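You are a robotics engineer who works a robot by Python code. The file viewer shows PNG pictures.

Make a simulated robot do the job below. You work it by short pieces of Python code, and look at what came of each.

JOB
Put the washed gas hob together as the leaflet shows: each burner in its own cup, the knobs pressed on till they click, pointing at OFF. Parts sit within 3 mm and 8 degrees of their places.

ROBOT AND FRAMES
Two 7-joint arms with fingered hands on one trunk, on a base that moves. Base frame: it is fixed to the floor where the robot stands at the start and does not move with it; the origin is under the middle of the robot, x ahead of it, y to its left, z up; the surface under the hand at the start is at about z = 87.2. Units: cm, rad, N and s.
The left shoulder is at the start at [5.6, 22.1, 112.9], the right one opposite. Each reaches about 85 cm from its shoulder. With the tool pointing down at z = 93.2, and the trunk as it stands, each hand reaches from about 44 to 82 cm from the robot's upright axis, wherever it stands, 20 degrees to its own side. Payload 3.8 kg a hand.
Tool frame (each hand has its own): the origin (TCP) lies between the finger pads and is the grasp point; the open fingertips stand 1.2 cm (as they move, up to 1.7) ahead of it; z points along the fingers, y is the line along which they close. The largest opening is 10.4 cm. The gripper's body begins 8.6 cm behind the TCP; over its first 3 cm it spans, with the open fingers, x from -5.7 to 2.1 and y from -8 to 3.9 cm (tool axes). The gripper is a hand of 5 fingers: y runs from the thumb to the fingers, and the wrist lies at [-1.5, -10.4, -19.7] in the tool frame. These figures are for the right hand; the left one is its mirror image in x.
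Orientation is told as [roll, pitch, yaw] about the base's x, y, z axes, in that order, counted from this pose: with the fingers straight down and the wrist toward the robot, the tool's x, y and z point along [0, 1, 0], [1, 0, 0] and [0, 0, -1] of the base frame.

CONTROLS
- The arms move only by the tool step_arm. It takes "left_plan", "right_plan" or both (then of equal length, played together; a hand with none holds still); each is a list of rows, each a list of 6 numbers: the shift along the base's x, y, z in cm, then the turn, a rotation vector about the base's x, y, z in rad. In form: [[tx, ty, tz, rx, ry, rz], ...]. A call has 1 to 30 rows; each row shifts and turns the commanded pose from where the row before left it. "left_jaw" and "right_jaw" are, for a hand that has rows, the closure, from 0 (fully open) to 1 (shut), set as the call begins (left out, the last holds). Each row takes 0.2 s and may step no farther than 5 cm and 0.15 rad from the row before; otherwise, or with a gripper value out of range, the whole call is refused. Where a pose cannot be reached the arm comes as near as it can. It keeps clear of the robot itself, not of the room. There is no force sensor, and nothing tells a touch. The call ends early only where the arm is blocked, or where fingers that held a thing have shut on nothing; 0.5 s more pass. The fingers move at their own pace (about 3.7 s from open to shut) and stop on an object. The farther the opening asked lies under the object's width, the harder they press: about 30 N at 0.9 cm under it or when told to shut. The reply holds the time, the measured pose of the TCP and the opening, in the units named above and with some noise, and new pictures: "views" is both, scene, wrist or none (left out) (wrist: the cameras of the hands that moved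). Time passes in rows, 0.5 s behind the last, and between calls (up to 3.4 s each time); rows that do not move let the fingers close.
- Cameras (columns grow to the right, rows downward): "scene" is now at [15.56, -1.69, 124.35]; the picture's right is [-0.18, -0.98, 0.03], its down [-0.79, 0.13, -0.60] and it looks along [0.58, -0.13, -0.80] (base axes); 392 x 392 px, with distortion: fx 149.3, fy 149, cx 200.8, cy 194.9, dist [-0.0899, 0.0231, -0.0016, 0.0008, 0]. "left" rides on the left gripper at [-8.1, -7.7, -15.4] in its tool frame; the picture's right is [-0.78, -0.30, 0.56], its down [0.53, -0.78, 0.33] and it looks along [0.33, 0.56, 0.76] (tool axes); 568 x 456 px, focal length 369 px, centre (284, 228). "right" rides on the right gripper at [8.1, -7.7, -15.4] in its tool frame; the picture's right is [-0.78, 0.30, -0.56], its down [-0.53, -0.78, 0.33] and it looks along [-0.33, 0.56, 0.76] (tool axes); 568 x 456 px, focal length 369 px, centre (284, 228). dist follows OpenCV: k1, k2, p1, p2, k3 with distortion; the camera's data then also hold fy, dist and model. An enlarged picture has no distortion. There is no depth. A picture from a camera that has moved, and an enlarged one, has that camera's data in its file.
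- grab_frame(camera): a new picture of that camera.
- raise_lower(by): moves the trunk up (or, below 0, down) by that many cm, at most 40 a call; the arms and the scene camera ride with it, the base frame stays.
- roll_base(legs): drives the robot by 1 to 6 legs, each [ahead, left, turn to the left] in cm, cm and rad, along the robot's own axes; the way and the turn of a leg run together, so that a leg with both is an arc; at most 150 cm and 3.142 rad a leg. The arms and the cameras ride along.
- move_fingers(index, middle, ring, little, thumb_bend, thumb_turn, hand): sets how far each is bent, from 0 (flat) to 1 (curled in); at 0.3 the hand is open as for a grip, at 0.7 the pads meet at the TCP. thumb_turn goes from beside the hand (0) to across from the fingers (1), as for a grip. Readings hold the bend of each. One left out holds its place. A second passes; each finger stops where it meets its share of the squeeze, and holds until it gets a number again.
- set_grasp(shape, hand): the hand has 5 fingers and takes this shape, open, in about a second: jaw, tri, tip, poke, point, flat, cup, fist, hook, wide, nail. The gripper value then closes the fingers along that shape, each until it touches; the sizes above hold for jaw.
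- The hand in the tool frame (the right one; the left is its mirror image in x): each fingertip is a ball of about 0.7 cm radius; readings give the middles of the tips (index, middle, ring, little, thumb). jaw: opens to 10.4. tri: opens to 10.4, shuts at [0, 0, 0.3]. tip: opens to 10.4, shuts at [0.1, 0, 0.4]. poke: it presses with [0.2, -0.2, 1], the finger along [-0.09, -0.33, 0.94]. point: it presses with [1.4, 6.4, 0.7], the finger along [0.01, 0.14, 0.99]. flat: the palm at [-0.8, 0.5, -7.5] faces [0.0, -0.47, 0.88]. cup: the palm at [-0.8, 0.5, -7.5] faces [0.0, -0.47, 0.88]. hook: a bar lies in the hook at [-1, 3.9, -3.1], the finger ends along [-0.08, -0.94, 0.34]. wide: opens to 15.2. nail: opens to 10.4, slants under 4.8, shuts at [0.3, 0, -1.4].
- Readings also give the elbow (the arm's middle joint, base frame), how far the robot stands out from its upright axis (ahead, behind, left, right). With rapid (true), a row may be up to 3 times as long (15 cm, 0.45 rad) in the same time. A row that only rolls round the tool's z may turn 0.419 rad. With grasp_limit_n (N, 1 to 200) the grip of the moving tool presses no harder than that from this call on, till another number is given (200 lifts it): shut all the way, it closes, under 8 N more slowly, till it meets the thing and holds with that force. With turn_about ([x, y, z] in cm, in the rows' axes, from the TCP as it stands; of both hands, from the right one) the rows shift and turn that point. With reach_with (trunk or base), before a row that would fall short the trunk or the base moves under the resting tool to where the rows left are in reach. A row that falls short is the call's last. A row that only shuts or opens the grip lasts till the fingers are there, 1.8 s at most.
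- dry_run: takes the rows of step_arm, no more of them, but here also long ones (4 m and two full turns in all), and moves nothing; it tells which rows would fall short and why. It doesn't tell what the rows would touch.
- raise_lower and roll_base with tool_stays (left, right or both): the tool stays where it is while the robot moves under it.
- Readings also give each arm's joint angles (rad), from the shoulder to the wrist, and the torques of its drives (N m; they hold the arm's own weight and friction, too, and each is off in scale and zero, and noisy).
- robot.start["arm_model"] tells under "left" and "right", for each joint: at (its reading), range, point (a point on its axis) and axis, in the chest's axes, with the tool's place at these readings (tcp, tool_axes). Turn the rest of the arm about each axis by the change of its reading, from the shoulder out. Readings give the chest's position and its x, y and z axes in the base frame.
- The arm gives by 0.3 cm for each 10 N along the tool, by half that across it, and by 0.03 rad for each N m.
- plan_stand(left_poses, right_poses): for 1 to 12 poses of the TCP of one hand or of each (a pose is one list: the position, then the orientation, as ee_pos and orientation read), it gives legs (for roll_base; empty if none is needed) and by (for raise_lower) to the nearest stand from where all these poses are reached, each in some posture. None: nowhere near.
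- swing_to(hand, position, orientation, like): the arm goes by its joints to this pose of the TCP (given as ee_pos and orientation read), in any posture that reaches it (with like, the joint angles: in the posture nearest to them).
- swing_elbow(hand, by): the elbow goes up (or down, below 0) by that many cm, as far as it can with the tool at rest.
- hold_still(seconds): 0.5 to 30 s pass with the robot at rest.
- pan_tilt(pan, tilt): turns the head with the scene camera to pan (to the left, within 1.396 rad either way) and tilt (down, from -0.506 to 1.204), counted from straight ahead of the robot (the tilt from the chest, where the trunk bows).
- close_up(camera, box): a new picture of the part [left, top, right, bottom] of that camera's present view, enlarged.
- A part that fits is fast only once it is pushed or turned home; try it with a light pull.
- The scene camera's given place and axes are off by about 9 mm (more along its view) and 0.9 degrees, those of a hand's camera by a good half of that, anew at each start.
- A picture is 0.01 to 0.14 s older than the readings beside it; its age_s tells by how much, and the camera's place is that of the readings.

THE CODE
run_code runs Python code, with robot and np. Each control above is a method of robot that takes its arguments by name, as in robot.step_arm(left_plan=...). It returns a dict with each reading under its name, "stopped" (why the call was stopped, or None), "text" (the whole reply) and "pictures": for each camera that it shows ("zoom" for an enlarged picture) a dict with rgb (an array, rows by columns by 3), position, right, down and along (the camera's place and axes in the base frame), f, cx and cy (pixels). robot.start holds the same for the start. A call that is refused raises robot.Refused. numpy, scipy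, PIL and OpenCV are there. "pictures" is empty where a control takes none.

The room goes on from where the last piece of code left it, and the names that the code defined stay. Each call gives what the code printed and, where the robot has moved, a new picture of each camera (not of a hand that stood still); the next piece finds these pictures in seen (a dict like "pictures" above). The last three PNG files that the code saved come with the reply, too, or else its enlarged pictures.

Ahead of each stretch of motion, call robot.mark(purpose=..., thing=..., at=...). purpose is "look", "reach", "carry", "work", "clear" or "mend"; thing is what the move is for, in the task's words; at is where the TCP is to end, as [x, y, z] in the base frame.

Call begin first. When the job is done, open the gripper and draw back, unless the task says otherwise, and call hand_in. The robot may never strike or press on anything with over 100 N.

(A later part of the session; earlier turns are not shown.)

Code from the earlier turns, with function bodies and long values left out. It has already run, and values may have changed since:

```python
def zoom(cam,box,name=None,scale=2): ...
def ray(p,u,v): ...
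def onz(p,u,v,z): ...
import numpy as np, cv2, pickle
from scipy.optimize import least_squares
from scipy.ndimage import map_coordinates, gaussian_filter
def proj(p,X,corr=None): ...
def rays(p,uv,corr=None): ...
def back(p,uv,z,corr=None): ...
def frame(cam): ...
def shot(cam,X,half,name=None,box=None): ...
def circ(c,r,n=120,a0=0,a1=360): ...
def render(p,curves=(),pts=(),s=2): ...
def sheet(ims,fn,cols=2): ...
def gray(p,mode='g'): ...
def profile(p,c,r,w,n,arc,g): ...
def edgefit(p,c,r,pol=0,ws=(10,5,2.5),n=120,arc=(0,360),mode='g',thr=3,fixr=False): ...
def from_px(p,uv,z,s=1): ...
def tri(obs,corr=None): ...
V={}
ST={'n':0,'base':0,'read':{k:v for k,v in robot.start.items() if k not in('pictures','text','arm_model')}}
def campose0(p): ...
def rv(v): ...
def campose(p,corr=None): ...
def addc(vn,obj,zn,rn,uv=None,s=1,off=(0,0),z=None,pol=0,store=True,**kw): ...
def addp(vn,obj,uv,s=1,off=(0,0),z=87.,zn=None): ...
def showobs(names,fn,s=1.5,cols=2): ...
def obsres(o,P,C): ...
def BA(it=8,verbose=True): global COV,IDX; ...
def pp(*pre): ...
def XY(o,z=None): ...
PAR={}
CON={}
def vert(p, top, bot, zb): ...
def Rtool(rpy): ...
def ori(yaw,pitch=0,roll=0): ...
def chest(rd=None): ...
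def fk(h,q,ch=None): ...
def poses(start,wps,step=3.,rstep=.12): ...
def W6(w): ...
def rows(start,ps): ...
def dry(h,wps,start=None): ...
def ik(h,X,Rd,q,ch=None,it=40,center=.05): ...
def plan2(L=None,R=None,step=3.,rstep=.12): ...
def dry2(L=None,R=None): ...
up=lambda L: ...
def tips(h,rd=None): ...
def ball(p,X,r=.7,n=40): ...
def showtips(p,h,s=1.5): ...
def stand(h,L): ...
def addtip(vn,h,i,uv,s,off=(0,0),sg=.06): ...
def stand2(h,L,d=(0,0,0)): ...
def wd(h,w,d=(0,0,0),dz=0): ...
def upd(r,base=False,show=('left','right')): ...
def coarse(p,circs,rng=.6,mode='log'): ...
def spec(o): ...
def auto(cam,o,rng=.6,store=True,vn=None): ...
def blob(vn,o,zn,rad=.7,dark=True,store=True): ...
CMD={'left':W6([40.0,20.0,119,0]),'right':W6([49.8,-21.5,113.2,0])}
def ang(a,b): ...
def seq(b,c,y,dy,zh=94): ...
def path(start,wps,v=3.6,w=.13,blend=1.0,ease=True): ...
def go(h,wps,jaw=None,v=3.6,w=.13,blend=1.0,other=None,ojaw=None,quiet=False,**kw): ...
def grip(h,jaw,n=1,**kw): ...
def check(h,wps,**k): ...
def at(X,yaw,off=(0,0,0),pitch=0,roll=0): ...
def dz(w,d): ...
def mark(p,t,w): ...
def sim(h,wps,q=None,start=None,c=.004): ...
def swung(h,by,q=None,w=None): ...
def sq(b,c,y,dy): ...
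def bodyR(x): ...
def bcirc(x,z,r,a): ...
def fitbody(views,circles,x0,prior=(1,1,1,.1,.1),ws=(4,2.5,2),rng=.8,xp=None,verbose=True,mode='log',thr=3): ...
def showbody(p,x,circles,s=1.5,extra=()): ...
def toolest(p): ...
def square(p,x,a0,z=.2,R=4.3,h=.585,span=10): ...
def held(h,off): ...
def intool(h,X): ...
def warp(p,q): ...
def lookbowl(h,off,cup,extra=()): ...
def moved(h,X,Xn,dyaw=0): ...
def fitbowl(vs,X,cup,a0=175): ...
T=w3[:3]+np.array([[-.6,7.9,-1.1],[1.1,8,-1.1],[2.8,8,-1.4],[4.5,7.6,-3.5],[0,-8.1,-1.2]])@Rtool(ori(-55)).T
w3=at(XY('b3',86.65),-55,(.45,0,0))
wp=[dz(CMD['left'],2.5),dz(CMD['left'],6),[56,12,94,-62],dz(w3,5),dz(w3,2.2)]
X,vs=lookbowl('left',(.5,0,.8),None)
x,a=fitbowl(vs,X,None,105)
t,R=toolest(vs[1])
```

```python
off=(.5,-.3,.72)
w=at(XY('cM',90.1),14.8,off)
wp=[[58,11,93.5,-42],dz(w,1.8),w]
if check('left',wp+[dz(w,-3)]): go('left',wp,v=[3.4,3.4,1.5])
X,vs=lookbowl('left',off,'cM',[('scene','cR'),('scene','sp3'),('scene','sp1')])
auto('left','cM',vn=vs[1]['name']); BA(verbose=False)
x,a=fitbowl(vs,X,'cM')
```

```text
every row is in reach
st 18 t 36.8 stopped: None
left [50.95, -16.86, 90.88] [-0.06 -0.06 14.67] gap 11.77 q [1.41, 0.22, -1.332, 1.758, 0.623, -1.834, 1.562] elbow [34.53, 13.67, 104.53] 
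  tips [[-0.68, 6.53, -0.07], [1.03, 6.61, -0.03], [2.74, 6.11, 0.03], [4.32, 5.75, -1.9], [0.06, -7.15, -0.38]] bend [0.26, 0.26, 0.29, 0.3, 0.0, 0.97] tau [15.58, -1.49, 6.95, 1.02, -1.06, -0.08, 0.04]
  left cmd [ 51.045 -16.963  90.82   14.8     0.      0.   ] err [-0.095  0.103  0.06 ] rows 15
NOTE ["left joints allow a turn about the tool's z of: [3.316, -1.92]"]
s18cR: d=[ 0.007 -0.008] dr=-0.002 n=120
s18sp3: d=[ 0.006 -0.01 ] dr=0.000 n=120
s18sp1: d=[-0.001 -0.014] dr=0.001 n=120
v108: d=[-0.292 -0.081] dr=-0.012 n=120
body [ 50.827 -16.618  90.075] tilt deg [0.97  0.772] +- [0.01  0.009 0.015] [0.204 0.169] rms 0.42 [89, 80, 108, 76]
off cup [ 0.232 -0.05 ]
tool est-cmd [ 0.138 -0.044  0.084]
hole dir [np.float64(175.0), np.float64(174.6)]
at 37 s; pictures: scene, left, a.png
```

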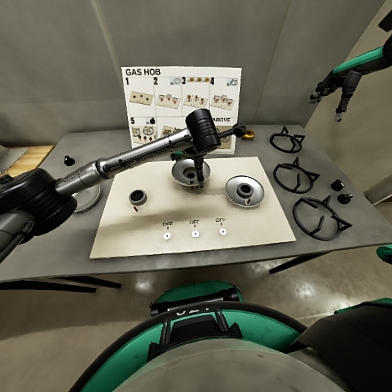

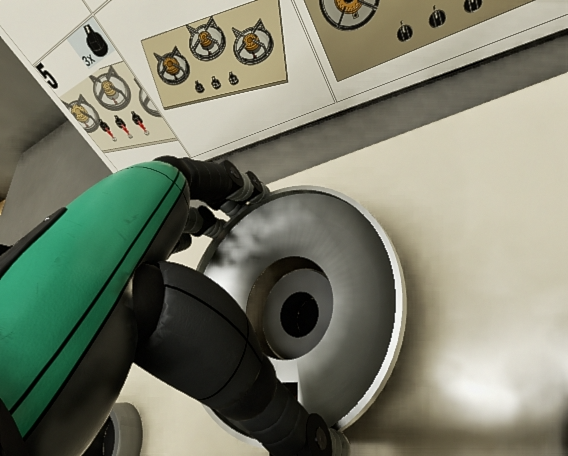

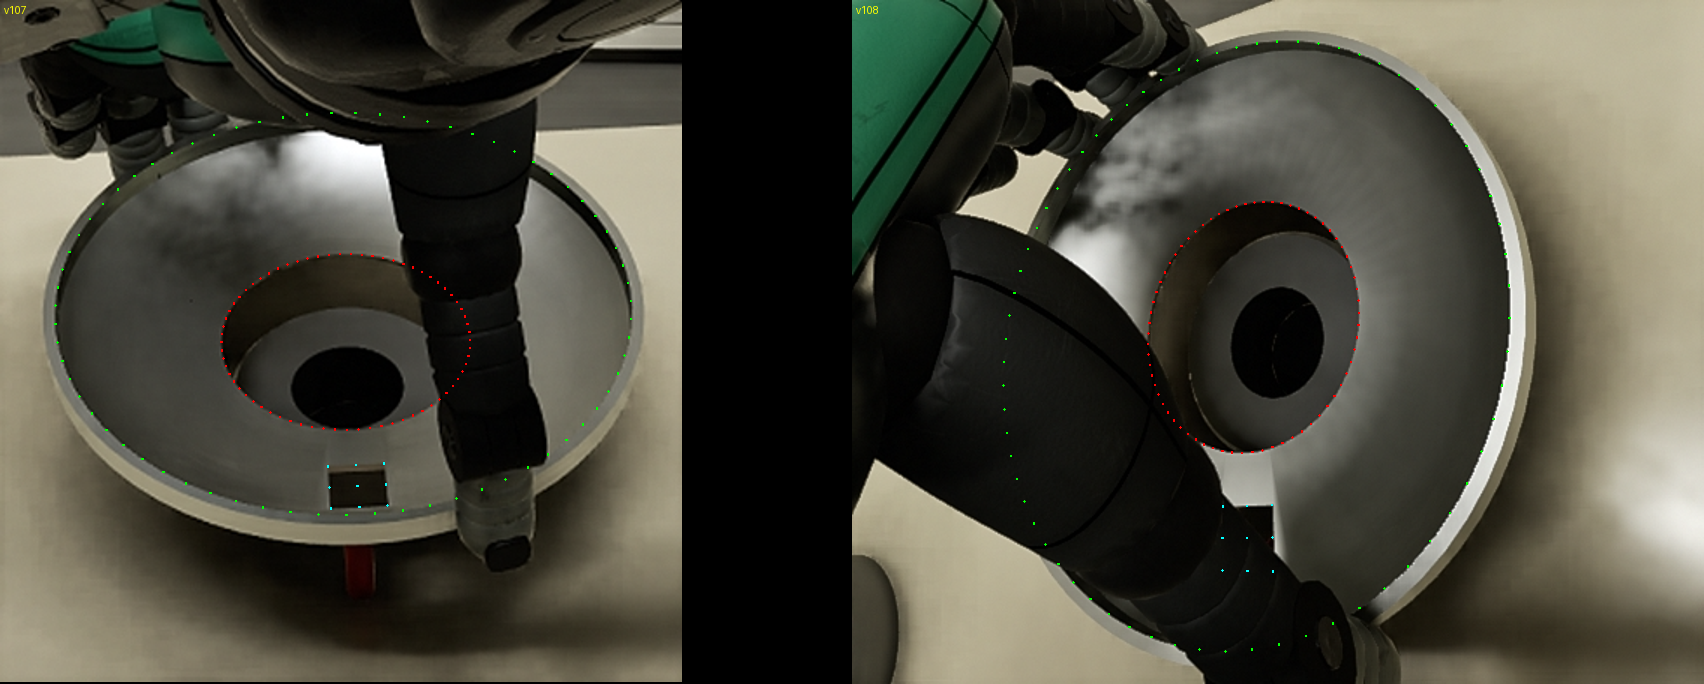

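```python
w=CMD['left']+[-.15,.03,87.3-x[2],0,0,0]
go('left',[dz(w,2.3),w],v=[.5,.8],blend=.6)
X,vs=lookbowl('left',off,'cM',[('scene','sp3')])
for p in vs: auto(p['cam'],'cM',vn=p['name'])
BA(verbose=False); x,a=fitbowl(vs,X,'cM')
```

```text
st 19 t 38.5 stopped: None
left [50.89, -16.96, 88.05] [-0.06 -0.06 14.67] gap 11.81 q [1.365, 0.227, -1.367, 1.752, 0.578, -1.794, 1.58] elbow [34.0, 13.65, 102.91] 
  tips [[-0.72, 6.47, -0.2], [1.05, 6.61, 0.03], [2.74, 6.11, 0.03], [4.32, 5.75, -1.9], [-0.03, -7.17, -0.36]] bend [0.27, 0.27, 0.29, 0.3, 0.0, 0.97] tau [15.58, -1.87, 6.83, 1.24, -1.0, -0.19, 0.09]
  left cmd [ 50.895 -16.933  88.045  14.8     0.      0.   ] err [-0.005 -0.027  0.005] rows 6
NOTE ["left joints allow a turn about the tool's z of: [3.491, -1.745]"]
s19sp3: d=[ 0.004 -0.009] dr=-0.000 n=120
v112: d=[-0.017 -0.015] dr=0.005 n=120
v113: d=[-0.064  0.013] dr=0.002 n=120
body [ 50.61  -16.689  87.249] tilt deg [-0.331  0.157] +- [0.011 0.01  0.017] [0.216 0.182] rms 0.42 [63, 83, 91, 78]
off cup [ 0.023 -0.119]
tool est-cmd [ 0.1   -0.076  0.003]
hole dir [np.float64(175.0), np.float64(174.8)]
at 38 s; pictures: scene, left, a.png
```

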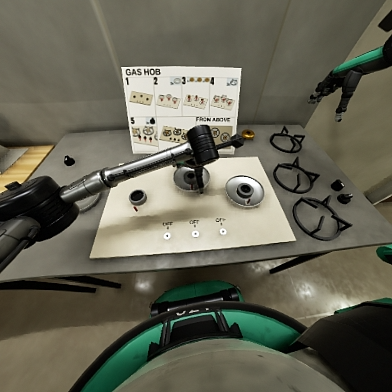

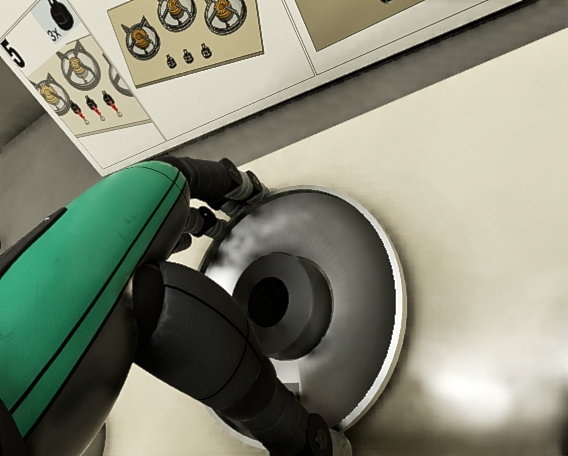

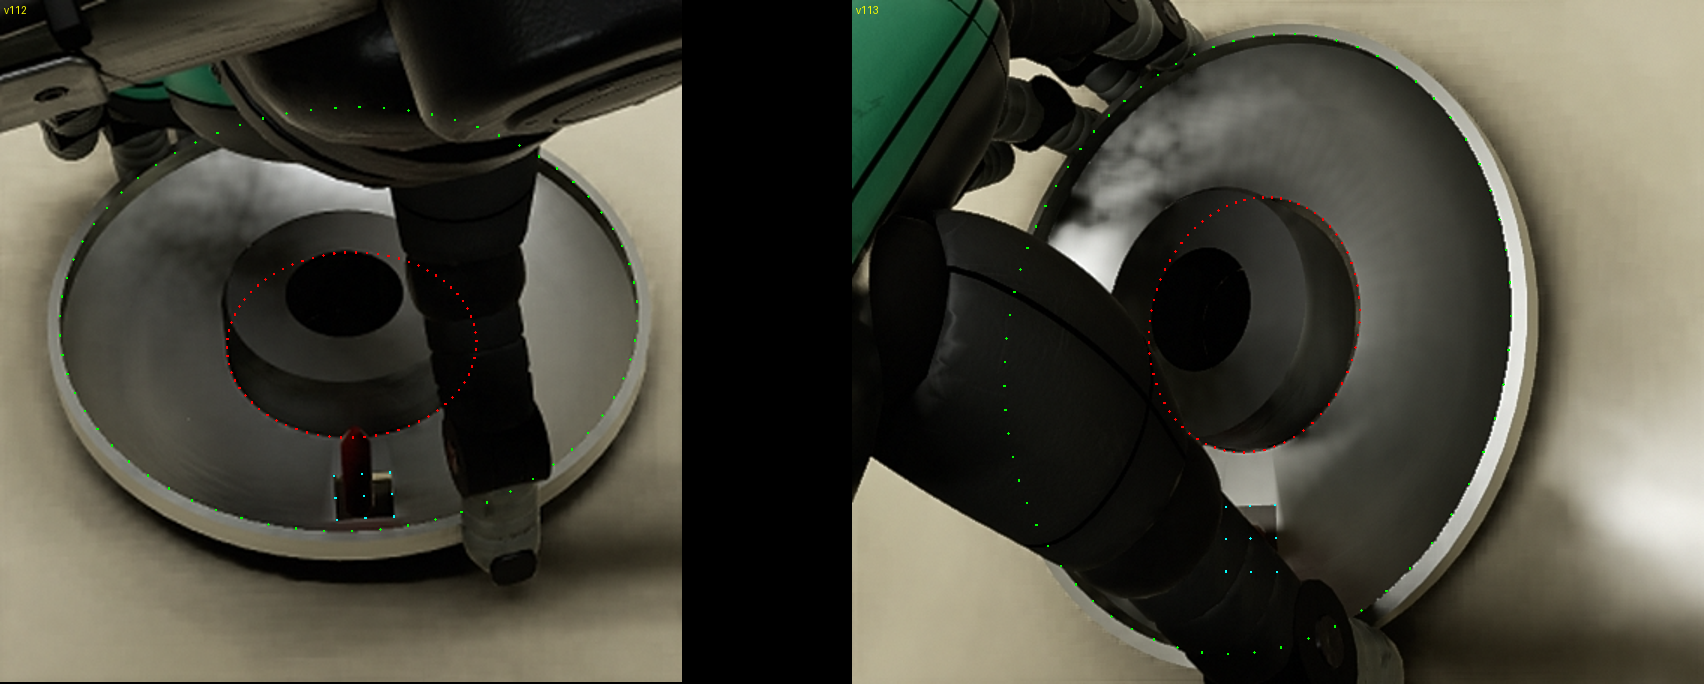

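```python
mark('clear','second drip bowl',dz(CMD['left'],6))
grip('left',.05,1)
w2=at(XY('b2',86.68),-124,(.45,0,0))
mark('reach','last drip bowl',w2)
wp=[dz(CMD['left'],2.5),dz(CMD['left'],5.5),dz(w2,6),dz(w2,2.2)]
wl=at(XY('cL',90.1),36,(.5,-.1,.75))
sim('left',[w2,wl])
if check('left',wp+[w2,dz(w2,5),dz(wl,1),dz(wl,-3)]): go('left',wp,v=[1.5,2.5,3.8,1.8],w=.145)
auto('left','b2'); auto('scene','cM');auto('scene','cL'); BA(verbose=False); print(toolest(V[f"l{ST['n']}b2"])[0]-CMD['left'][:3])
x,a=fitbowl([shot('scene',XY('cM',88),7.3)],XY('cM',87.2),'cM')
```

```text
st 20 t 39.8 stopped: None
left [50.9, -16.96, 88.06] [-0.06 -0.06 14.67] gap 14.42 q [1.365, 0.227, -1.367, 1.752, 0.579, -1.794, 1.58] elbow [33.97, 13.81, 103.14] 
  tips [[-0.61, 7.79, -1.12], [1.08, 8.06, -1.05], [2.77, 7.91, -1.29], [4.51, 7.34, -3.4], [0.05, -8.13, -1.2]] bend [0.17, 0.18, 0.16, 0.04, 0.0, 1.0] tau [15.71, -2.09, 6.85, 1.39, -1.01, -0.18, 0.05]
  err [ 0.005 -0.027  0.015]
[  49.5   20.9   86.7 -124. ] q [ 1.37  0.99 -1.2   1.24  1.98 -1.79 -1.88] err 0.0 elbow [ 24.  33. 107.] clear 16.0
[45.5  0.7 90.8 36. ] q [ 1.41  0.74 -1.34  2.22  0.78 -1.99  1.89] err 0.0 elbow [ 29.  28. 106.] clear 18.0
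every row is in reach
st 21 t 45.1 stopped: None
left [49.68, 21.0, 88.91] [   0.06    0.11 -124.05] gap 14.34 q [1.285, 0.974, -1.007, 1.265, 1.902, -1.876, -1.829] elbow [23.75, 32.76, 106.23] 
  tips [[-0.61, 7.79, -1.12], [1.08, 8.06, -1.05], [2.76, 7.89, -1.37], [4.51, 7.53, -3.32], [0.04, -7.94, -1.16]] bend [0.17, 0.18, 0.16, 0.03, 0.0, 1.0] tau [15.34, 3.78, 6.51, 1.21, 0.55, -0.34, 0.11]
  left cmd [  49.545   20.904   88.88  -124.       0.       0.   ] err [0.135 0.096 0.03 ] rows 24
NOTE ["left joints allow a turn about the tool's z of: [1.222, -4.538]"]
l21b2: d=[-0.093 -0.17 ] dr=0.007 n=120 d=[-0.092 -0.175] dr=0.022 n=73
s21cM: d=[ 0.002 -0.007] dr=0.003 n=120
s21cL: d=[-0.011 -0.011] dr=0.004 n=120
[0.006 0.217 0.04 ]
body [ 50.731 -16.656  87.163] tilt deg [-0.003  0.041] +- [0.082 0.014 0.087] [0.273 0.262] rms 0.25 [78, 120]
off cup [ 0.159 -0.089]
hole dir [np.float64(177.8)]
at 45 s; pictures: scene, left, a.png
```

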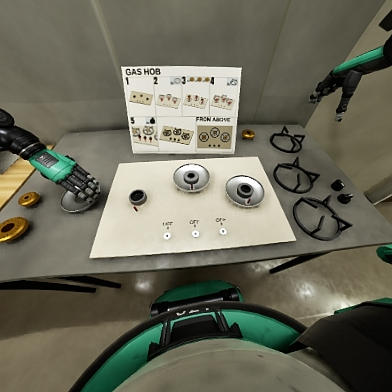

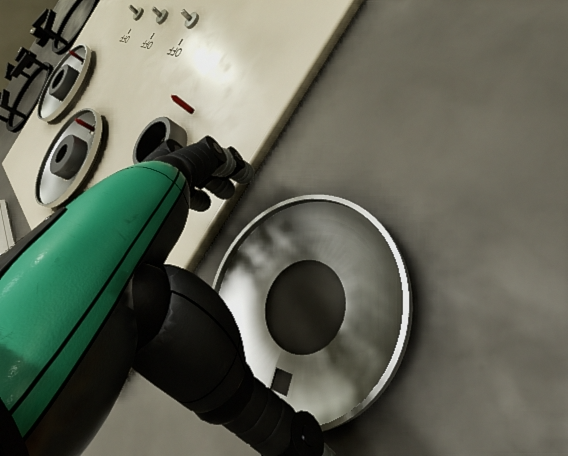

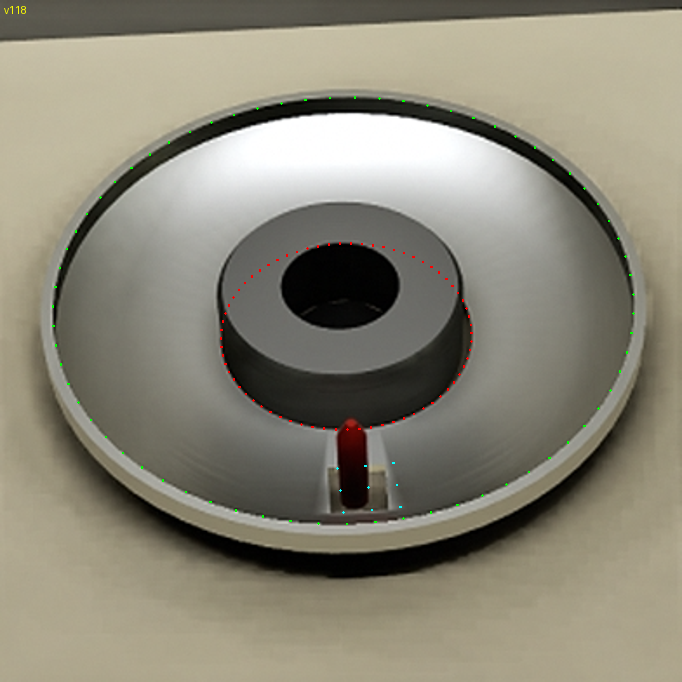

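```python
for o in ['sp1','sp2']: auto('left',o); blob(f"l{ST['n']}{o}",'t'+o[2],'hob.z')
BA(verbose=False)
go('left',[at(XY('b2',86.68)+[0,-.08,0],-124,(.45,0,0))],v=1.2,blend=.6,quiet=True)
grip('left',.25,1,grasp_limit_n=14); print(tips('left'))
assert 11.6<ST['read']['left_finger_gap']<13
mark('carry','last drip bowl to the left cup',at(XY('cL',87.95),36,(.45,0,0)))
go('left',[dz(CMD['left'],1),dz(CMD['left'],5)],v=[.8,2])
auto('scene','cL'); auto('left','cL'); auto('left','sp1'); BA(verbose=False)
X,vs=lookbowl('left',(.5,-.1,.8),None); x,a=fitbowl(vs,X,None,15); t,R=toolest(vs[1]); off=R.T@(x[:3]-t); print(off)
```

```text
l21sp1: d=[ 0.031 -0.062] dr=0.001 n=96
l21sp1 t1 [ 0.037 -0.062] 1047
l21sp2: d=[ 0.575 -0.566] dr=0.023 n=14 BAD
l21sp2 t2 [ 0.03  -0.084] 1029
st 22 t 46.3 stopped: None
  left cmd [  49.52    20.819   86.68  -124.       0.       0.   ] err [-0.03   0.131  0.07 ] rows 4
NOTE ["left joints allow a turn about the tool's z of: [1.222, -4.538]"]
st 23 t 47.6 stopped: None
left [49.5, 21.01, 86.83] [  -0.06   -0.06 -124.16] gap 12.12 q [1.279, 0.974, -1.059, 1.255, 1.911, -1.831, -1.859] elbow [24.01, 32.82, 106.18] 
  tips [[-0.61, 6.75, -0.23], [1.08, 6.8, -0.01], [2.76, 6.43, -0.16], [4.33, 5.86, -2.02], [-0.12, -6.92, -0.33]] bend [0.25, 0.25, 0.27, 0.3, 0.0, 0.98] tau [13.87, 2.75, 5.71, 0.41, 0.34, -0.44, 0.02]
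  err [-0.02   0.191  0.15 ]
[[45.205 15.767 87.067]
 [46.575 14.777 86.846]
 [48.174 14.14  86.994]
 [49.795 13.73  88.852]
 [53.287 26.804 87.153]]
st 24 t 49.3 stopped: None
left [49.43, 20.84, 91.75] [  -0.06    0.06 -124.16] gap 11.88 q [1.344, 0.983, -1.014, 1.283, 1.936, -1.916, -1.782] elbow [24.2, 32.9, 107.49] 
  tips [[-0.65, 6.8, -0.22], [1.08, 6.8, -0.01], [2.82, 6.52, -0.26], [4.31, 5.74, -1.98], [0.0, -6.84, -0.22]] bend [0.25, 0.25, 0.27, 0.31, 0.03, 0.97] tau [15.6, 2.3, 6.55, 0.63, 0.58, -0.35, 0.02]
  left cmd [  49.52    20.819   91.68  -124.       0.       0.   ] err [-0.09   0.021  0.07 ] rows 6
NOTE ["left joints allow a turn about the tool's z of: [1.222, -4.538]"]
s24cL: d=[-0.011 -0.015] dr=0.005 n=120
l24cL: d=[ 0.025 -0.031] dr=-0.009 n=59
l24sp1: d=[ 0.039 -0.09 ] dr=0.001 n=96
body [49.839 20.609 90.829] tilt deg [-0.34  -1.359] +- [0.009 0.01  0.013] [0.19  0.231] rms 0.74 [75, 61, 106, 73]
tool est-cmd [-0.048  0.021  0.058]
hole dir [np.float64(24.6), np.float64(18.2)]
[ 0.434 -0.012  0.908]
at 49 s; pictures: scene, left, a.png
```

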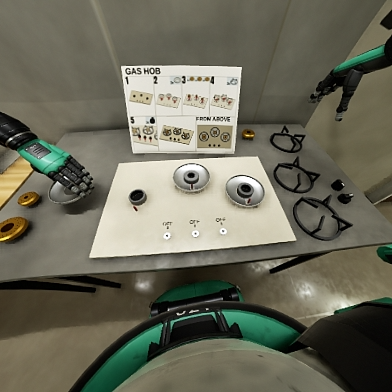

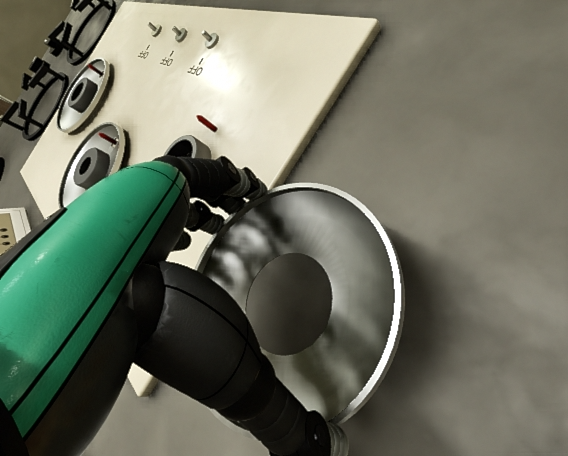

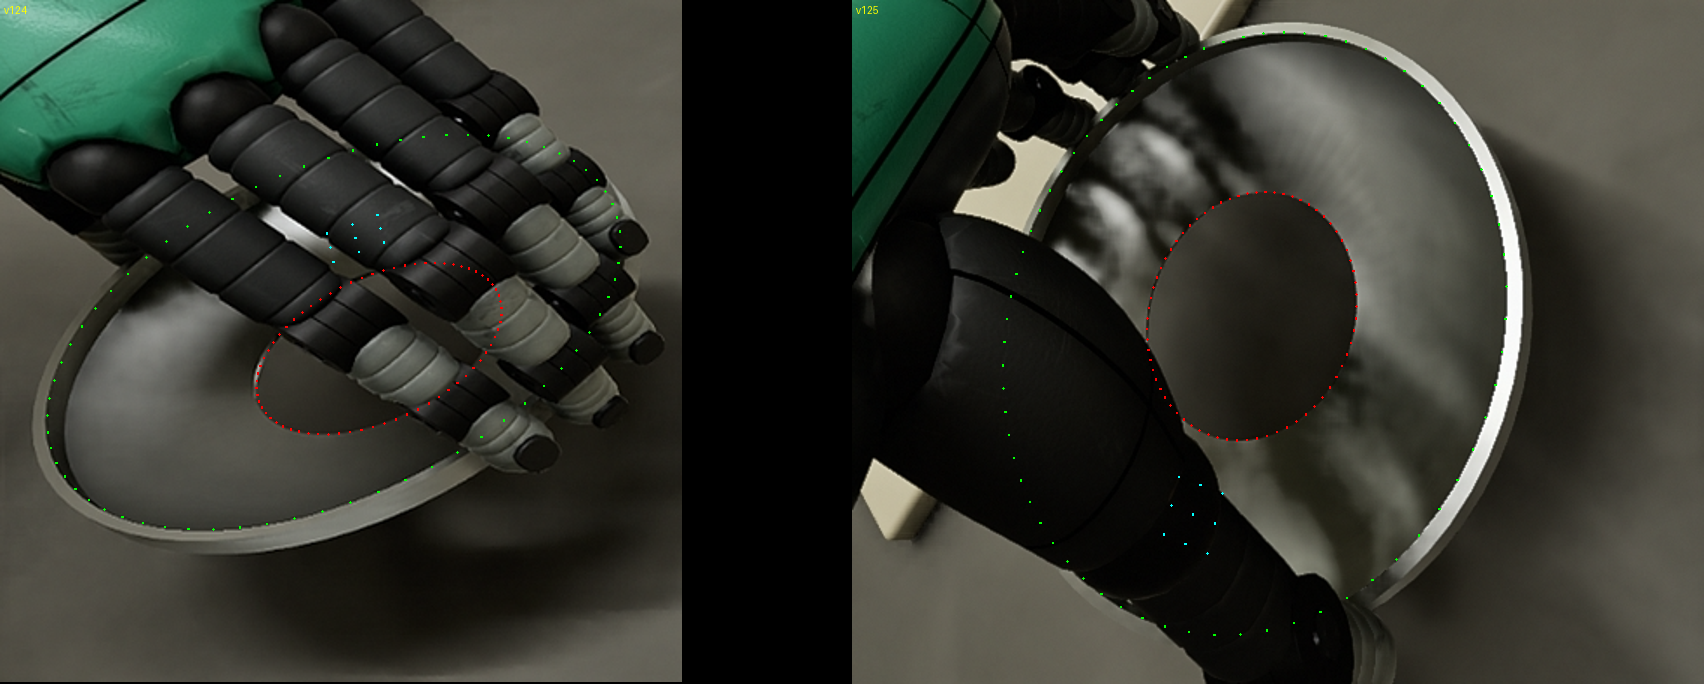

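```python
w=at(XY('cL',90.1),36.2,off)
wp=[dz(w,1.5),w]
if check('left',wp+[dz(w,-3)]): go('left',wp,v=[3.4,1.5],w=.14)
X,vs=lookbowl('left',off,'cL',[('scene','cR'),('scene','sp3'),('scene','cM')])
auto('left','cL',vn=vs[1]['name']); BA(verbose=False)
x,a=fitbowl(vs,X,'cL')
```

```text
every row is in reach
st 25 t 54.4 stopped: None
left [45.12, 0.68, 91.01] [-0.06 -0.11 35.92] gap 11.88 q [1.426, 0.744, -1.351, 2.234, 0.785, -1.986, 1.904] elbow [29.09, 27.5, 106.58] 
  tips [[-0.65, 6.8, -0.22], [1.08, 6.8, -0.01], [2.67, 6.26, -0.13], [4.31, 5.74, -1.98], [-0.03, -6.95, -0.34]] bend [0.25, 0.25, 0.28, 0.31, 0.03, 0.97] tau [12.99, 0.44, 6.73, 0.67, -0.87, -0.37, 0.05]
  left cmd [45.382  0.648 91.008 36.2    0.     0.   ] err [-0.262  0.032  0.002] rows 23
NOTE ["left joints allow a turn about the tool's z of: [4.712, -1.047]"]
s25cR: d=[-0.001 -0.001] dr=0.001 n=120
s25sp3: d=[0.011 0.001] dr=0.000 n=120
s25cM: d=[0.016 0.009] dr=-0.002 n=120
v127: d=[-0.093 -0.05 ] dr=-0.010 n=116
body [45.109  0.949 90.072] tilt deg [-0.016 -0.197] +- [0.01  0.012 0.019] [0.224 0.207] rms 0.66 [87, 89, 106, 68]
off cup [-0.001 -0.039]
tool est-cmd [0.009 0.04  0.007]
hole dir [np.float64(176.0), np.float64(175.6)]
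at 54 s; pictures: scene, left, a.png
```

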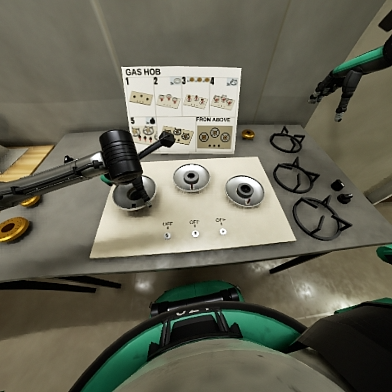

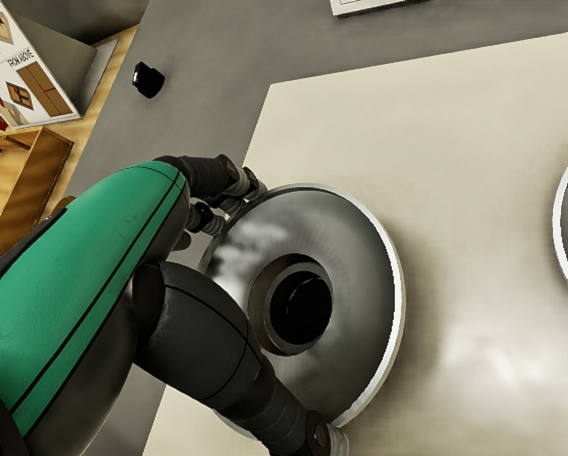

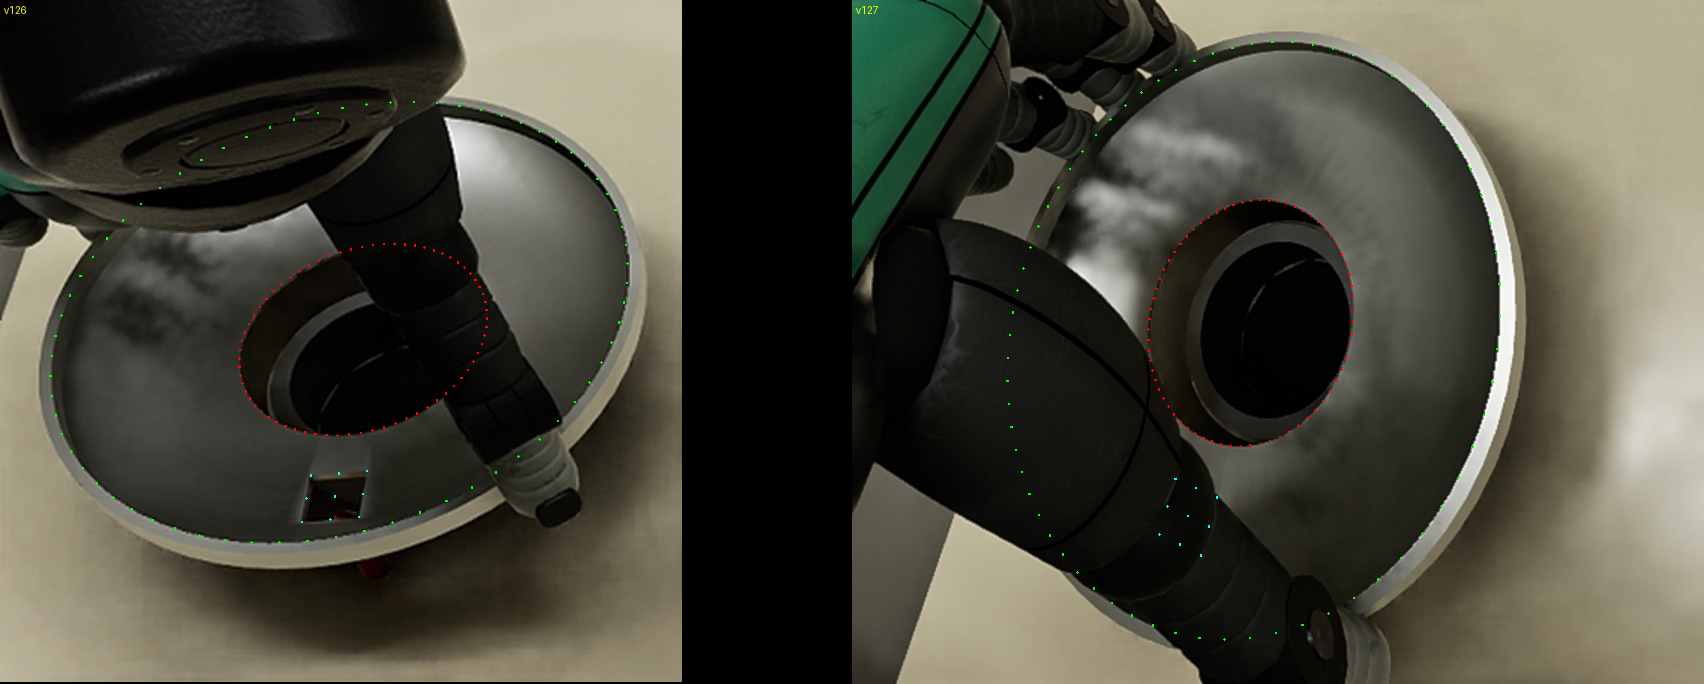

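```python
w=CMD['left']+[0,.04,87.3-x[2],-.8,0,0]
go('left',[w],v=.8,blend=.6)
X,vs=lookbowl('left',off,'cL',[('scene','sp3')])
for p in vs: auto(p['cam'],'cL',vn=p['name'])
BA(verbose=False); x,a=fitbowl(vs,X,'cL')
```

```text
st 26 t 55.7 stopped: None
left [45.31, 0.74, 88.17] [-0.06 -0.11 35.47] gap 11.87 q [1.506, 0.764, -1.515, 2.225, 0.792, -1.88, 1.974] elbow [29.02, 28.12, 107.72] 
  tips [[-0.65, 6.8, -0.22], [1.11, 6.82, -0.04], [2.67, 6.26, -0.13], [4.31, 5.74, -1.98], [-0.03, -6.95, -0.34]] bend [0.25, 0.25, 0.28, 0.31, 0.03, 0.97] tau [13.18, -0.06, 6.63, -0.06, -0.94, -0.48, 0.05]
  left cmd [45.382  0.688 88.236 35.4    0.     0.   ] err [-0.072  0.052 -0.066] rows 5
NOTE ["left joints allow a turn about the tool's z of: [4.712, -1.047]"]
s26sp3: d=[ 0.003 -0.005] dr=0.000 n=120
v131: d=[-0.014  0.   ] dr=-0.006 n=61
v132: d=[ 0.028 -0.062] dr=0.002 n=102
body [45.161  1.015 87.264] tilt deg [0.315 0.005] +- [0.011 0.013 0.02 ] [0.214 0.208] rms 0.42 [63, 95, 73, 73]
off cup [0.046 0.031]
tool est-cmd [ 0.055  0.039 -0.046]
hole dir [np.float64(175.0), np.float64(175.8)]
at 56 s; pictures: scene, left, a.png
```

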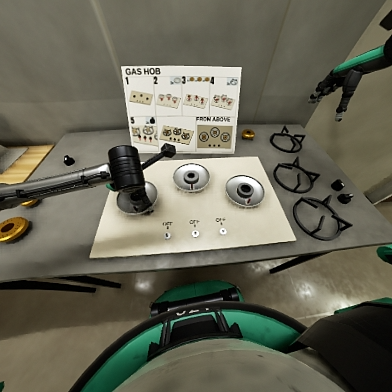

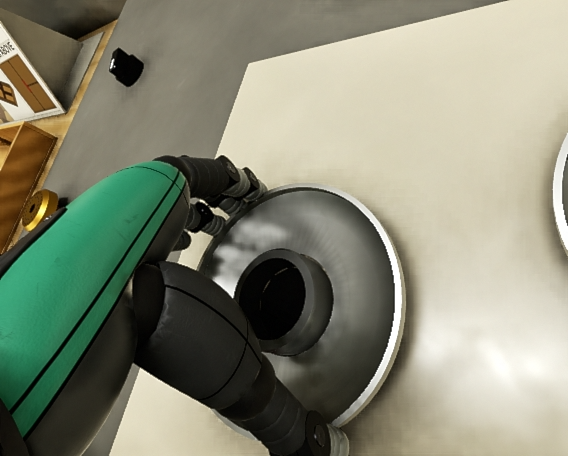

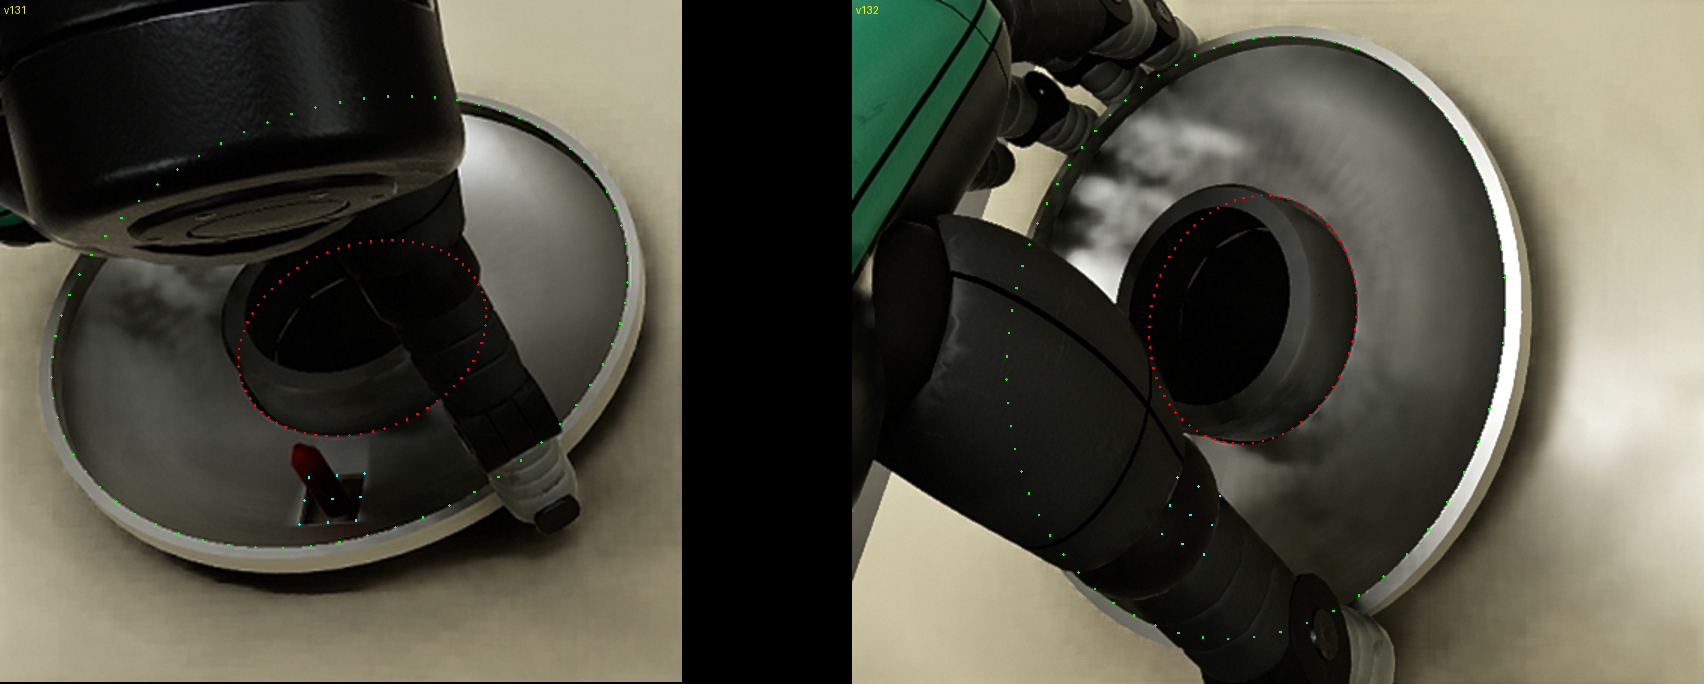

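```python
def dots(p,c,rmin,rmax):
    n=300; s=np.linspace(-4,4,n); G=np.stack(np.meshgrid(s,s,indexing='ij'),-1); P=np.dstack([G+c[:2],np.full((n,n),c[2])]); S=proj(p,P)
    g=map_coordinates(p['rgb'][...,0].astype(float),[S[...,1]-.5,S[...,0]-.5],order=1); r=np.linalg.norm(G,axis=2); m=(r>rmin)&(r<rmax)
    k,lab,st,cen=cv2.connectedComponentsWithStats(((g<np.median(g[m])*.6)&m).astype(np.uint8))
    D=np.array([(cen[i][::-1]*8/(n-1)-4) for i in range(1,k) if 20<st[i,4]<140]); return D
for vn,o,rm in [('l0uS','uS',2.1),('l0b1','uL',3.1),('r2uM','uM',2.5)]:
    D=dots(V[vn],XY(o,PAR['burn.z']),PAR[o+'.r']+.2,rm); r=np.linalg.norm(D,axis=1); a=np.arctan2(D[:,1],D[:,0]); out=r>r.mean()
    print(o,out.sum(),(~out).sum(),r[out].mean(),r[~out].mean(),np.degrees(np.angle(np.exp(24j*a[out]).mean()))/24,np.degrees(np.angle(np.exp(16j*a[~out]).mean()))/16)
def seq(b,c,y,y2,zh=94): return [[*XY(b),zh,y],[*XY(b),88.6,y],[*XY(b),zh,y],[*XY(c),zh,y2],[*XY(c),90.4,y2],[*XY(c),zh,y2]]
for y,y2,y3,y4 in [(0,-45,-45,-45),(-45,-45,-45,-45),(30,30,0,-45)]:
    print(dry2([dz(CMD['left'],6)]+seq('uL','cL',y,y2)+seq('uS','cM',y3,y4)))
    sim('left',[[*XY('uL'),88.6,y],[*XY('cL'),90.4,y2],[*XY('uS'),88.6,y3],[*XY('cM'),90.4,y4]])
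```

```text
uS 24 16 1.902025225568754 1.351650022859513 -0.04294381067732577 -7.5669607136703645
uL 24 16 2.9013821477149815 2.3511453496607375 -1.868440998148313 5.640260521756013
uM 24 16 2.306621118361192 1.7564757161950548 -4.937226043915991 -4.967594079272207
every row is in reach
[40.1 36.9 88.6  0. ] q [ 1.46  2.   -1.52  2.07  1.51 -0.7   0.11] err 0.0 elbow [ -2.  38. 116.] clear 21.2
[ 45.1   1.   90.4 -45. ] q [ 1.48  1.2  -1.39  2.24  1.28 -0.96  0.31] err 0.0 elbow [ 20.  36. 110.] clear 24.2
[ 50.7  37.4  88.6 -45. ] q [ 1.4   1.47 -1.33  1.34  2.12 -1.11 -1.08] err 0.0 elbow [ 12.  39. 112.] clear 25.0
[ 50.6 -16.6  90.4 -45. ] q [ 1.52  0.54 -1.42  1.86  1.07 -1.1   0.58] err 0.0 elbow [ 33.  23. 108.] clear 20.5
every row is in reach
[ 40.1  36.9  88.6 -45. ] q [ 1.59  1.83 -1.59  1.73  2.16 -1.05 -1.09] err 0.0 elbow [  2.  39. 114.] clear 21.2
[ 45.1   1.   90.4 -45. ] q [ 1.54  1.2  -1.46  2.24  1.29 -0.94  0.31] err 0.0 elbow [ 20.  36. 111.] clear 24.8
[ 50.7  37.4  88.6 -45. ] q [ 1.46  1.47 -1.4   1.34  2.13 -1.1  -1.08] err 0.0 elbow [ 12.  39. 112.] clear 25.5
[ 50.6 -16.6  90.4 -45. ] q [ 1.55  0.55 -1.46  1.86  1.09 -1.08  0.59] err 0.0 elbow [ 33.  23. 109.] clear 21.3
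every row is in reach
[40.1 36.9 88.6 30. ] q [ 1.47  1.96 -1.52  2.21  0.99 -0.94  1.01] err 0.0 elbow [ -1.  38. 115.] clear 21.1
[45.1  1.  90.4 30. ] q [ 1.52  0.82 -1.46  2.27  0.82 -1.85  1.86] err 0.0 elbow [ 28.  29. 109.] clear 21.5
[50.7 37.4 88.6  0. ] q [ 1.48  1.64 -1.46  1.74  1.48 -0.79  0.14] err 0.0 elbow [  8.  39. 113.] clear 21.9
[ 50.6 -16.6  90.4 -45. ] q [ 1.54  0.55 -1.44  1.86  1.08 -1.09  0.58] err 0.0 elbow [ 33.  23. 108.] clear 21.0
at 56 s; pictures: scene
```

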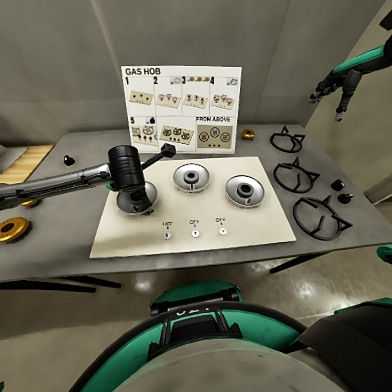

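```python
mark('clear','last drip bowl',dz(CMD['left'],5))
grip('left',.06,1)
go('left',[dz(CMD['left'],3.5)],v=2,blend=.5,quiet=True)
w=at(XY('uL',88.6),-12,(.2,0,0)); mark('reach','large burner',w)
go('left',[dz(CMD['left'],1.5),dz(w,5),dz(w,2.2)],jaw=1-9.4/15.2,v=[2.5,3.8,1.8])
auto('left','uL'); auto('scene','cL'); auto('scene','cR'); BA(verbose=False); print(toolest(V[f"l{ST['n']}uL"])[0]-CMD['left'][:3])
PAR['Bowl.zr']=88.61
for k in 'LMR':
    PAR[f'B{k}.x'],PAR[f'B{k}.y']=XY('c'+k); auto('scene','B'+k)
CON['Bowl']=(['Bowl.zr','hob.z'],lambda a,b:(a-b-1.4)/.02)
showobs([f"l{ST['n']}uL",f"s{ST['n']}BL"],'a.png')
```

```text
st 27 t 57.1 stopped: None
left [45.31, 0.73, 88.21] [-0.06  0.   35.47] gap 14.2 q [1.506, 0.764, -1.513, 2.225, 0.792, -1.88, 1.974] elbow [29.02, 28.12, 107.72] 
  tips [[-0.65, 7.74, -1.06], [1.14, 7.94, -0.87], [2.7, 7.97, -1.29], [4.49, 7.41, -3.3], [-0.02, -7.98, -1.12]] bend [0.18, 0.19, 0.16, 0.06, 0.0, 1.0] tau [13.14, -0.29, 6.53, 0.15, -0.89, -0.51, 0.07]
  err [-0.072  0.042 -0.026]
st 28 t 58.1 stopped: None
  left cmd [45.382  0.688 91.736 35.4    0.     0.   ] err [-0.232  0.122  0.014] rows 3
NOTE ["left joints allow a turn about the tool's z of: [4.712, -1.047]"]
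st 29 t 61.3 stopped: None
left [39.77, 36.72, 90.76] [  0.06  -0.17 -12.15] gap 9.61 q [1.698, 1.997, -1.623, 2.011, 1.705, -0.857, -0.26] elbow [-2.9, 37.71, 113.23] 
  tips [[-0.69, 5.41, 0.3], [1.09, 5.38, 0.42], [2.7, 5.52, -0.04], [4.3, 5.4, -1.66], [0.07, -5.5, 0.26]] bend [0.33, 0.34, 0.34, 0.33, 0.33, 0.98] tau [3.57, 0.35, 7.86, -0.57, -0.09, 0.65, 0.1]
  left cmd [ 40.042  36.741  90.8   -12.      0.      0.   ] err [-0.272 -0.021 -0.04 ] rows 14
NOTE ["left joints allow a turn about the tool's z of: [2.967, -2.967]"]
l29uL: d=[ 0.017 -0.032] dr=0.007 n=120
s29cL: d=[0.011 0.008] dr=-0.001 n=120
s29cR: d=[-0.001 -0.002] dr=-0.000 n=120
[-0.126 -0.081  0.059]
s29BL: d=[0.084 0.013] dr=0.001 n=120
s29BM: d=[ 0.106 -0.094] dr=0.005 n=120
s29BR: d=[0.048 0.091] dr=0.017 n=120
at 61 s; pictures: scene, left, a.png
```

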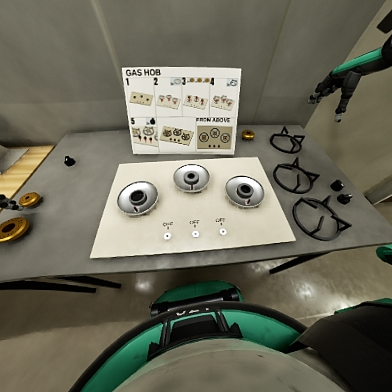

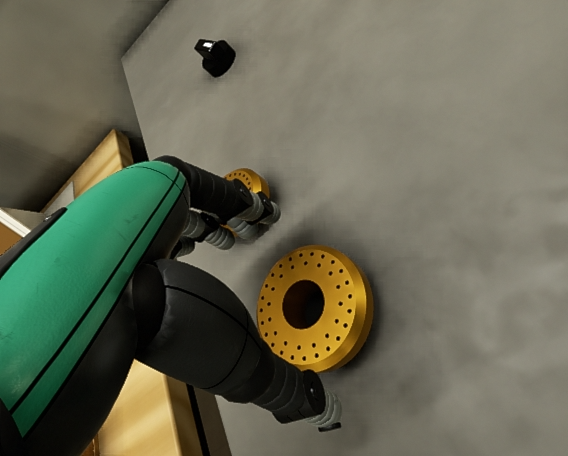

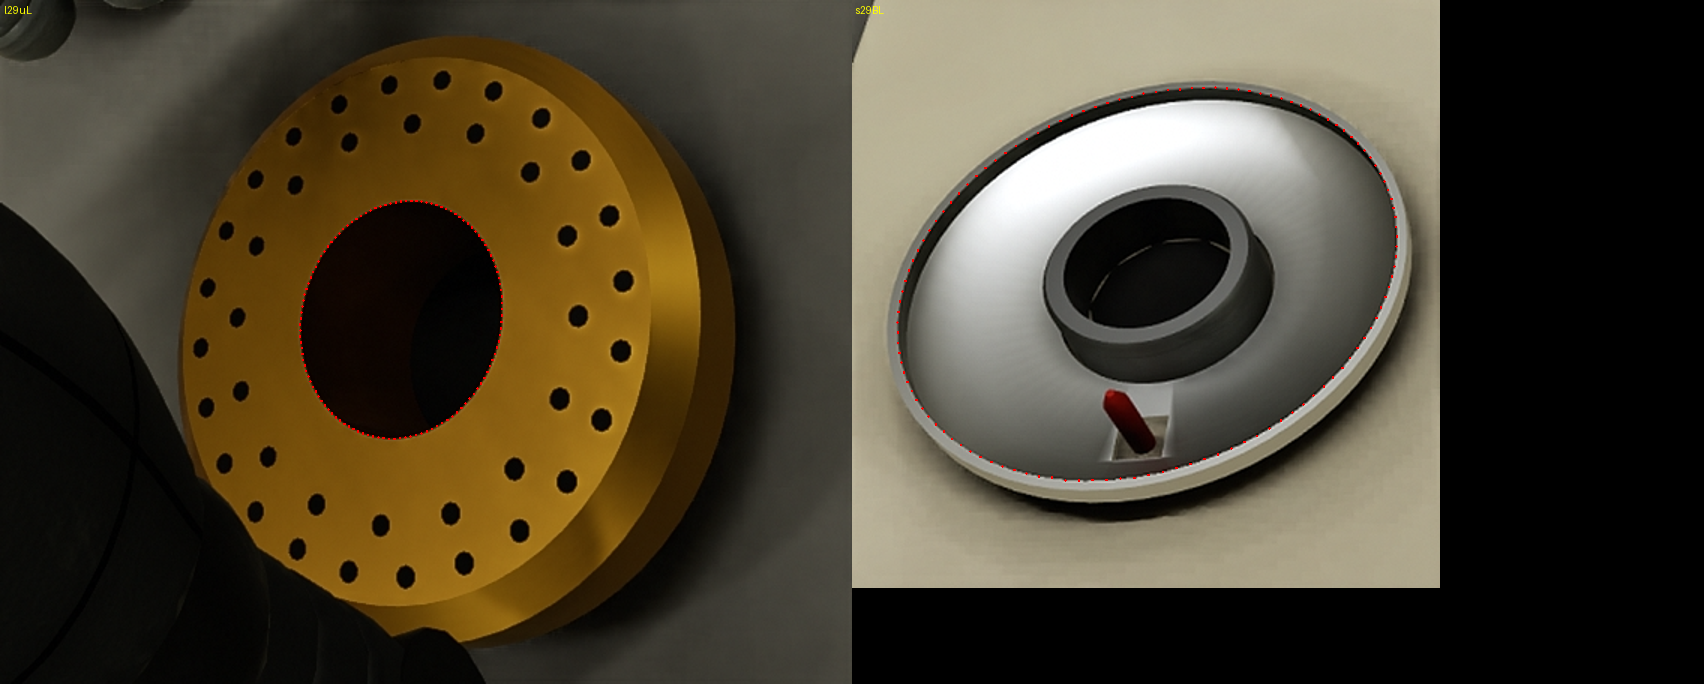

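```python
p=V['l29uL']
def rz(p,c,uv,s=1.5,z0=88):
    uv=np.array(uv,float)/s; f=lambda x: np.linalg.norm(back(p,uv,x[0])[:,:2]-c,axis=1)-x[1]; return least_squares(f,[z0,3]).x
print('top',rz(p,XY('uL'),[(651,310),(445,57),(400,605),(184,360)]),'shoulder',rz(p,XY('uL'),[(701,310),(462,36),(470,634),(179,360)]))
print('low',[(z,np.linalg.norm(back(p,np.array([735,335])/1.5,z)[:2]-XY('uL')).round(2)) for z in (87.1,87.2,87.3,87.4)])
shot('left',[69,31.3,87.5],3,'l29k1')['gamma']=.55
go('left',[at(XY('uL',88.08)+[.08,.04,0],-12,(.2,0,0))],v=1.3,blend=.6,quiet=True)
grip('left',1-6.0/15.2,1,grasp_limit_n=14); print(tips('left'))
assert 6.2<ST['read']['left_finger_gap']<7.4
mark('carry','large burner to the left cup',at(XY('cL',89.8),-45,(.2,0,0)))
go('left',[dz(CMD['left'],1),dz(CMD['left'],5),[43,18,93.6,-30]],v=[1,2.4,3.6])
def BURN(k): r={'L':3.2,'M':2.6,'S':2.2}[k]; return [(2.6,PAR[f'u{k}.r'],1),(2.6,r,0),(2.2,r+.4,0)]
X=held('left',(.2,0,2.08)); vs=[shot('scene',X+[0,0,2],4.5),shot('left',X+[0,0,2],4.2)]
auto('scene','cL'); auto('scene','uS'); BA(verbose=False)
for p in vs: x=fitbody([p],BURN('L'),X,rng=.5)
t,R=toolest(vs[1]); off=R.T@(x[:3]-t); print(off)
sheet([showbody(p,x,BURN('L')) for p in vs],'a.png')
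```

```text
top [88.61   3.205] shoulder [88.217  3.592]
low [(87.1, np.float64(3.56)), (87.2, np.float64(3.6)), (87.3, np.float64(3.64)), (87.4, np.float64(3.68))]
st 30 t 62.6 stopped: None
  left cmd [ 40.123  36.776  88.08  -12.      0.      0.   ] err [-0.223 -0.006  0.03 ] rows 4
NOTE ["left joints allow a turn about the tool's z of: [2.967, -2.793]"]
st 31 t 64.1 stopped: None
left [39.88, 36.78, 88.07] [  0.06  -0.17 -12.03] gap 6.36 q [1.667, 1.979, -1.682, 1.995, 1.689, -0.773, -0.272] elbow [-2.54, 37.87, 113.12] 
  tips [[-0.59, 4.03, 0.44], [1.23, 3.9, 0.27], [2.72, 3.35, -0.04], [4.34, 3.62, -1.17], [-0.03, -4.05, 0.27]] bend [0.45, 0.45, 0.49, 0.5, 0.46, 0.99] tau [4.46, -0.13, 8.03, -0.88, -0.09, 0.73, 0.11]
  err [-0.243  0.004 -0.01 ]
[[43.7   35.363 87.642]
 [43.952 37.17  87.813]
 [43.723 38.742 88.123]
 [44.321 40.27  89.255]
 [35.914 37.595 87.788]]
st 32 t 66.5 stopped: None
left [42.81, 18.06, 93.81] [  0.06   0.   -29.91] gap 6.38 q [1.672, 1.717, -1.489, 2.279, 1.559, -0.937, 0.052] elbow [5.42, 39.29, 113.47] 
  tips [[-0.59, 4.03, 0.44], [1.05, 4.05, 0.43], [2.72, 3.35, -0.04], [4.34, 3.62, -1.17], [-0.03, -4.05, 0.27]] bend [0.45, 0.45, 0.49, 0.5, 0.46, 1.0] tau [7.4, 0.51, 7.81, -0.95, -0.22, 0.99, 0.09]
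  left cmd [ 43.   18.   93.6 -30.    0.    0. ] err [-0.19  0.06  0.21] rows 10
NOTE ["left joints allow a turn about the tool's z of: [3.142, -2.618]"]
s32cL: d=[-0.023 -0.018] dr=0.005 n=120
s32uS: d=[-0.009  0.004] dr=0.000 n=60
body [43.201 18.143 91.648] tilt deg [-0.865  0.945] +- [0.073 0.085 0.08 ] [0.201 0.208] rms 0.34 [75, 101, 85]
body [42.575 18.503 91.524] tilt deg [-0.185 -0.025] +- [0.069 0.037 0.078] [0.668 0.651] rms 0.69 [3, 15, 17]
[ 0.359 -0.544  2.277]
at 67 s; pictures: scene, left, a.png
```

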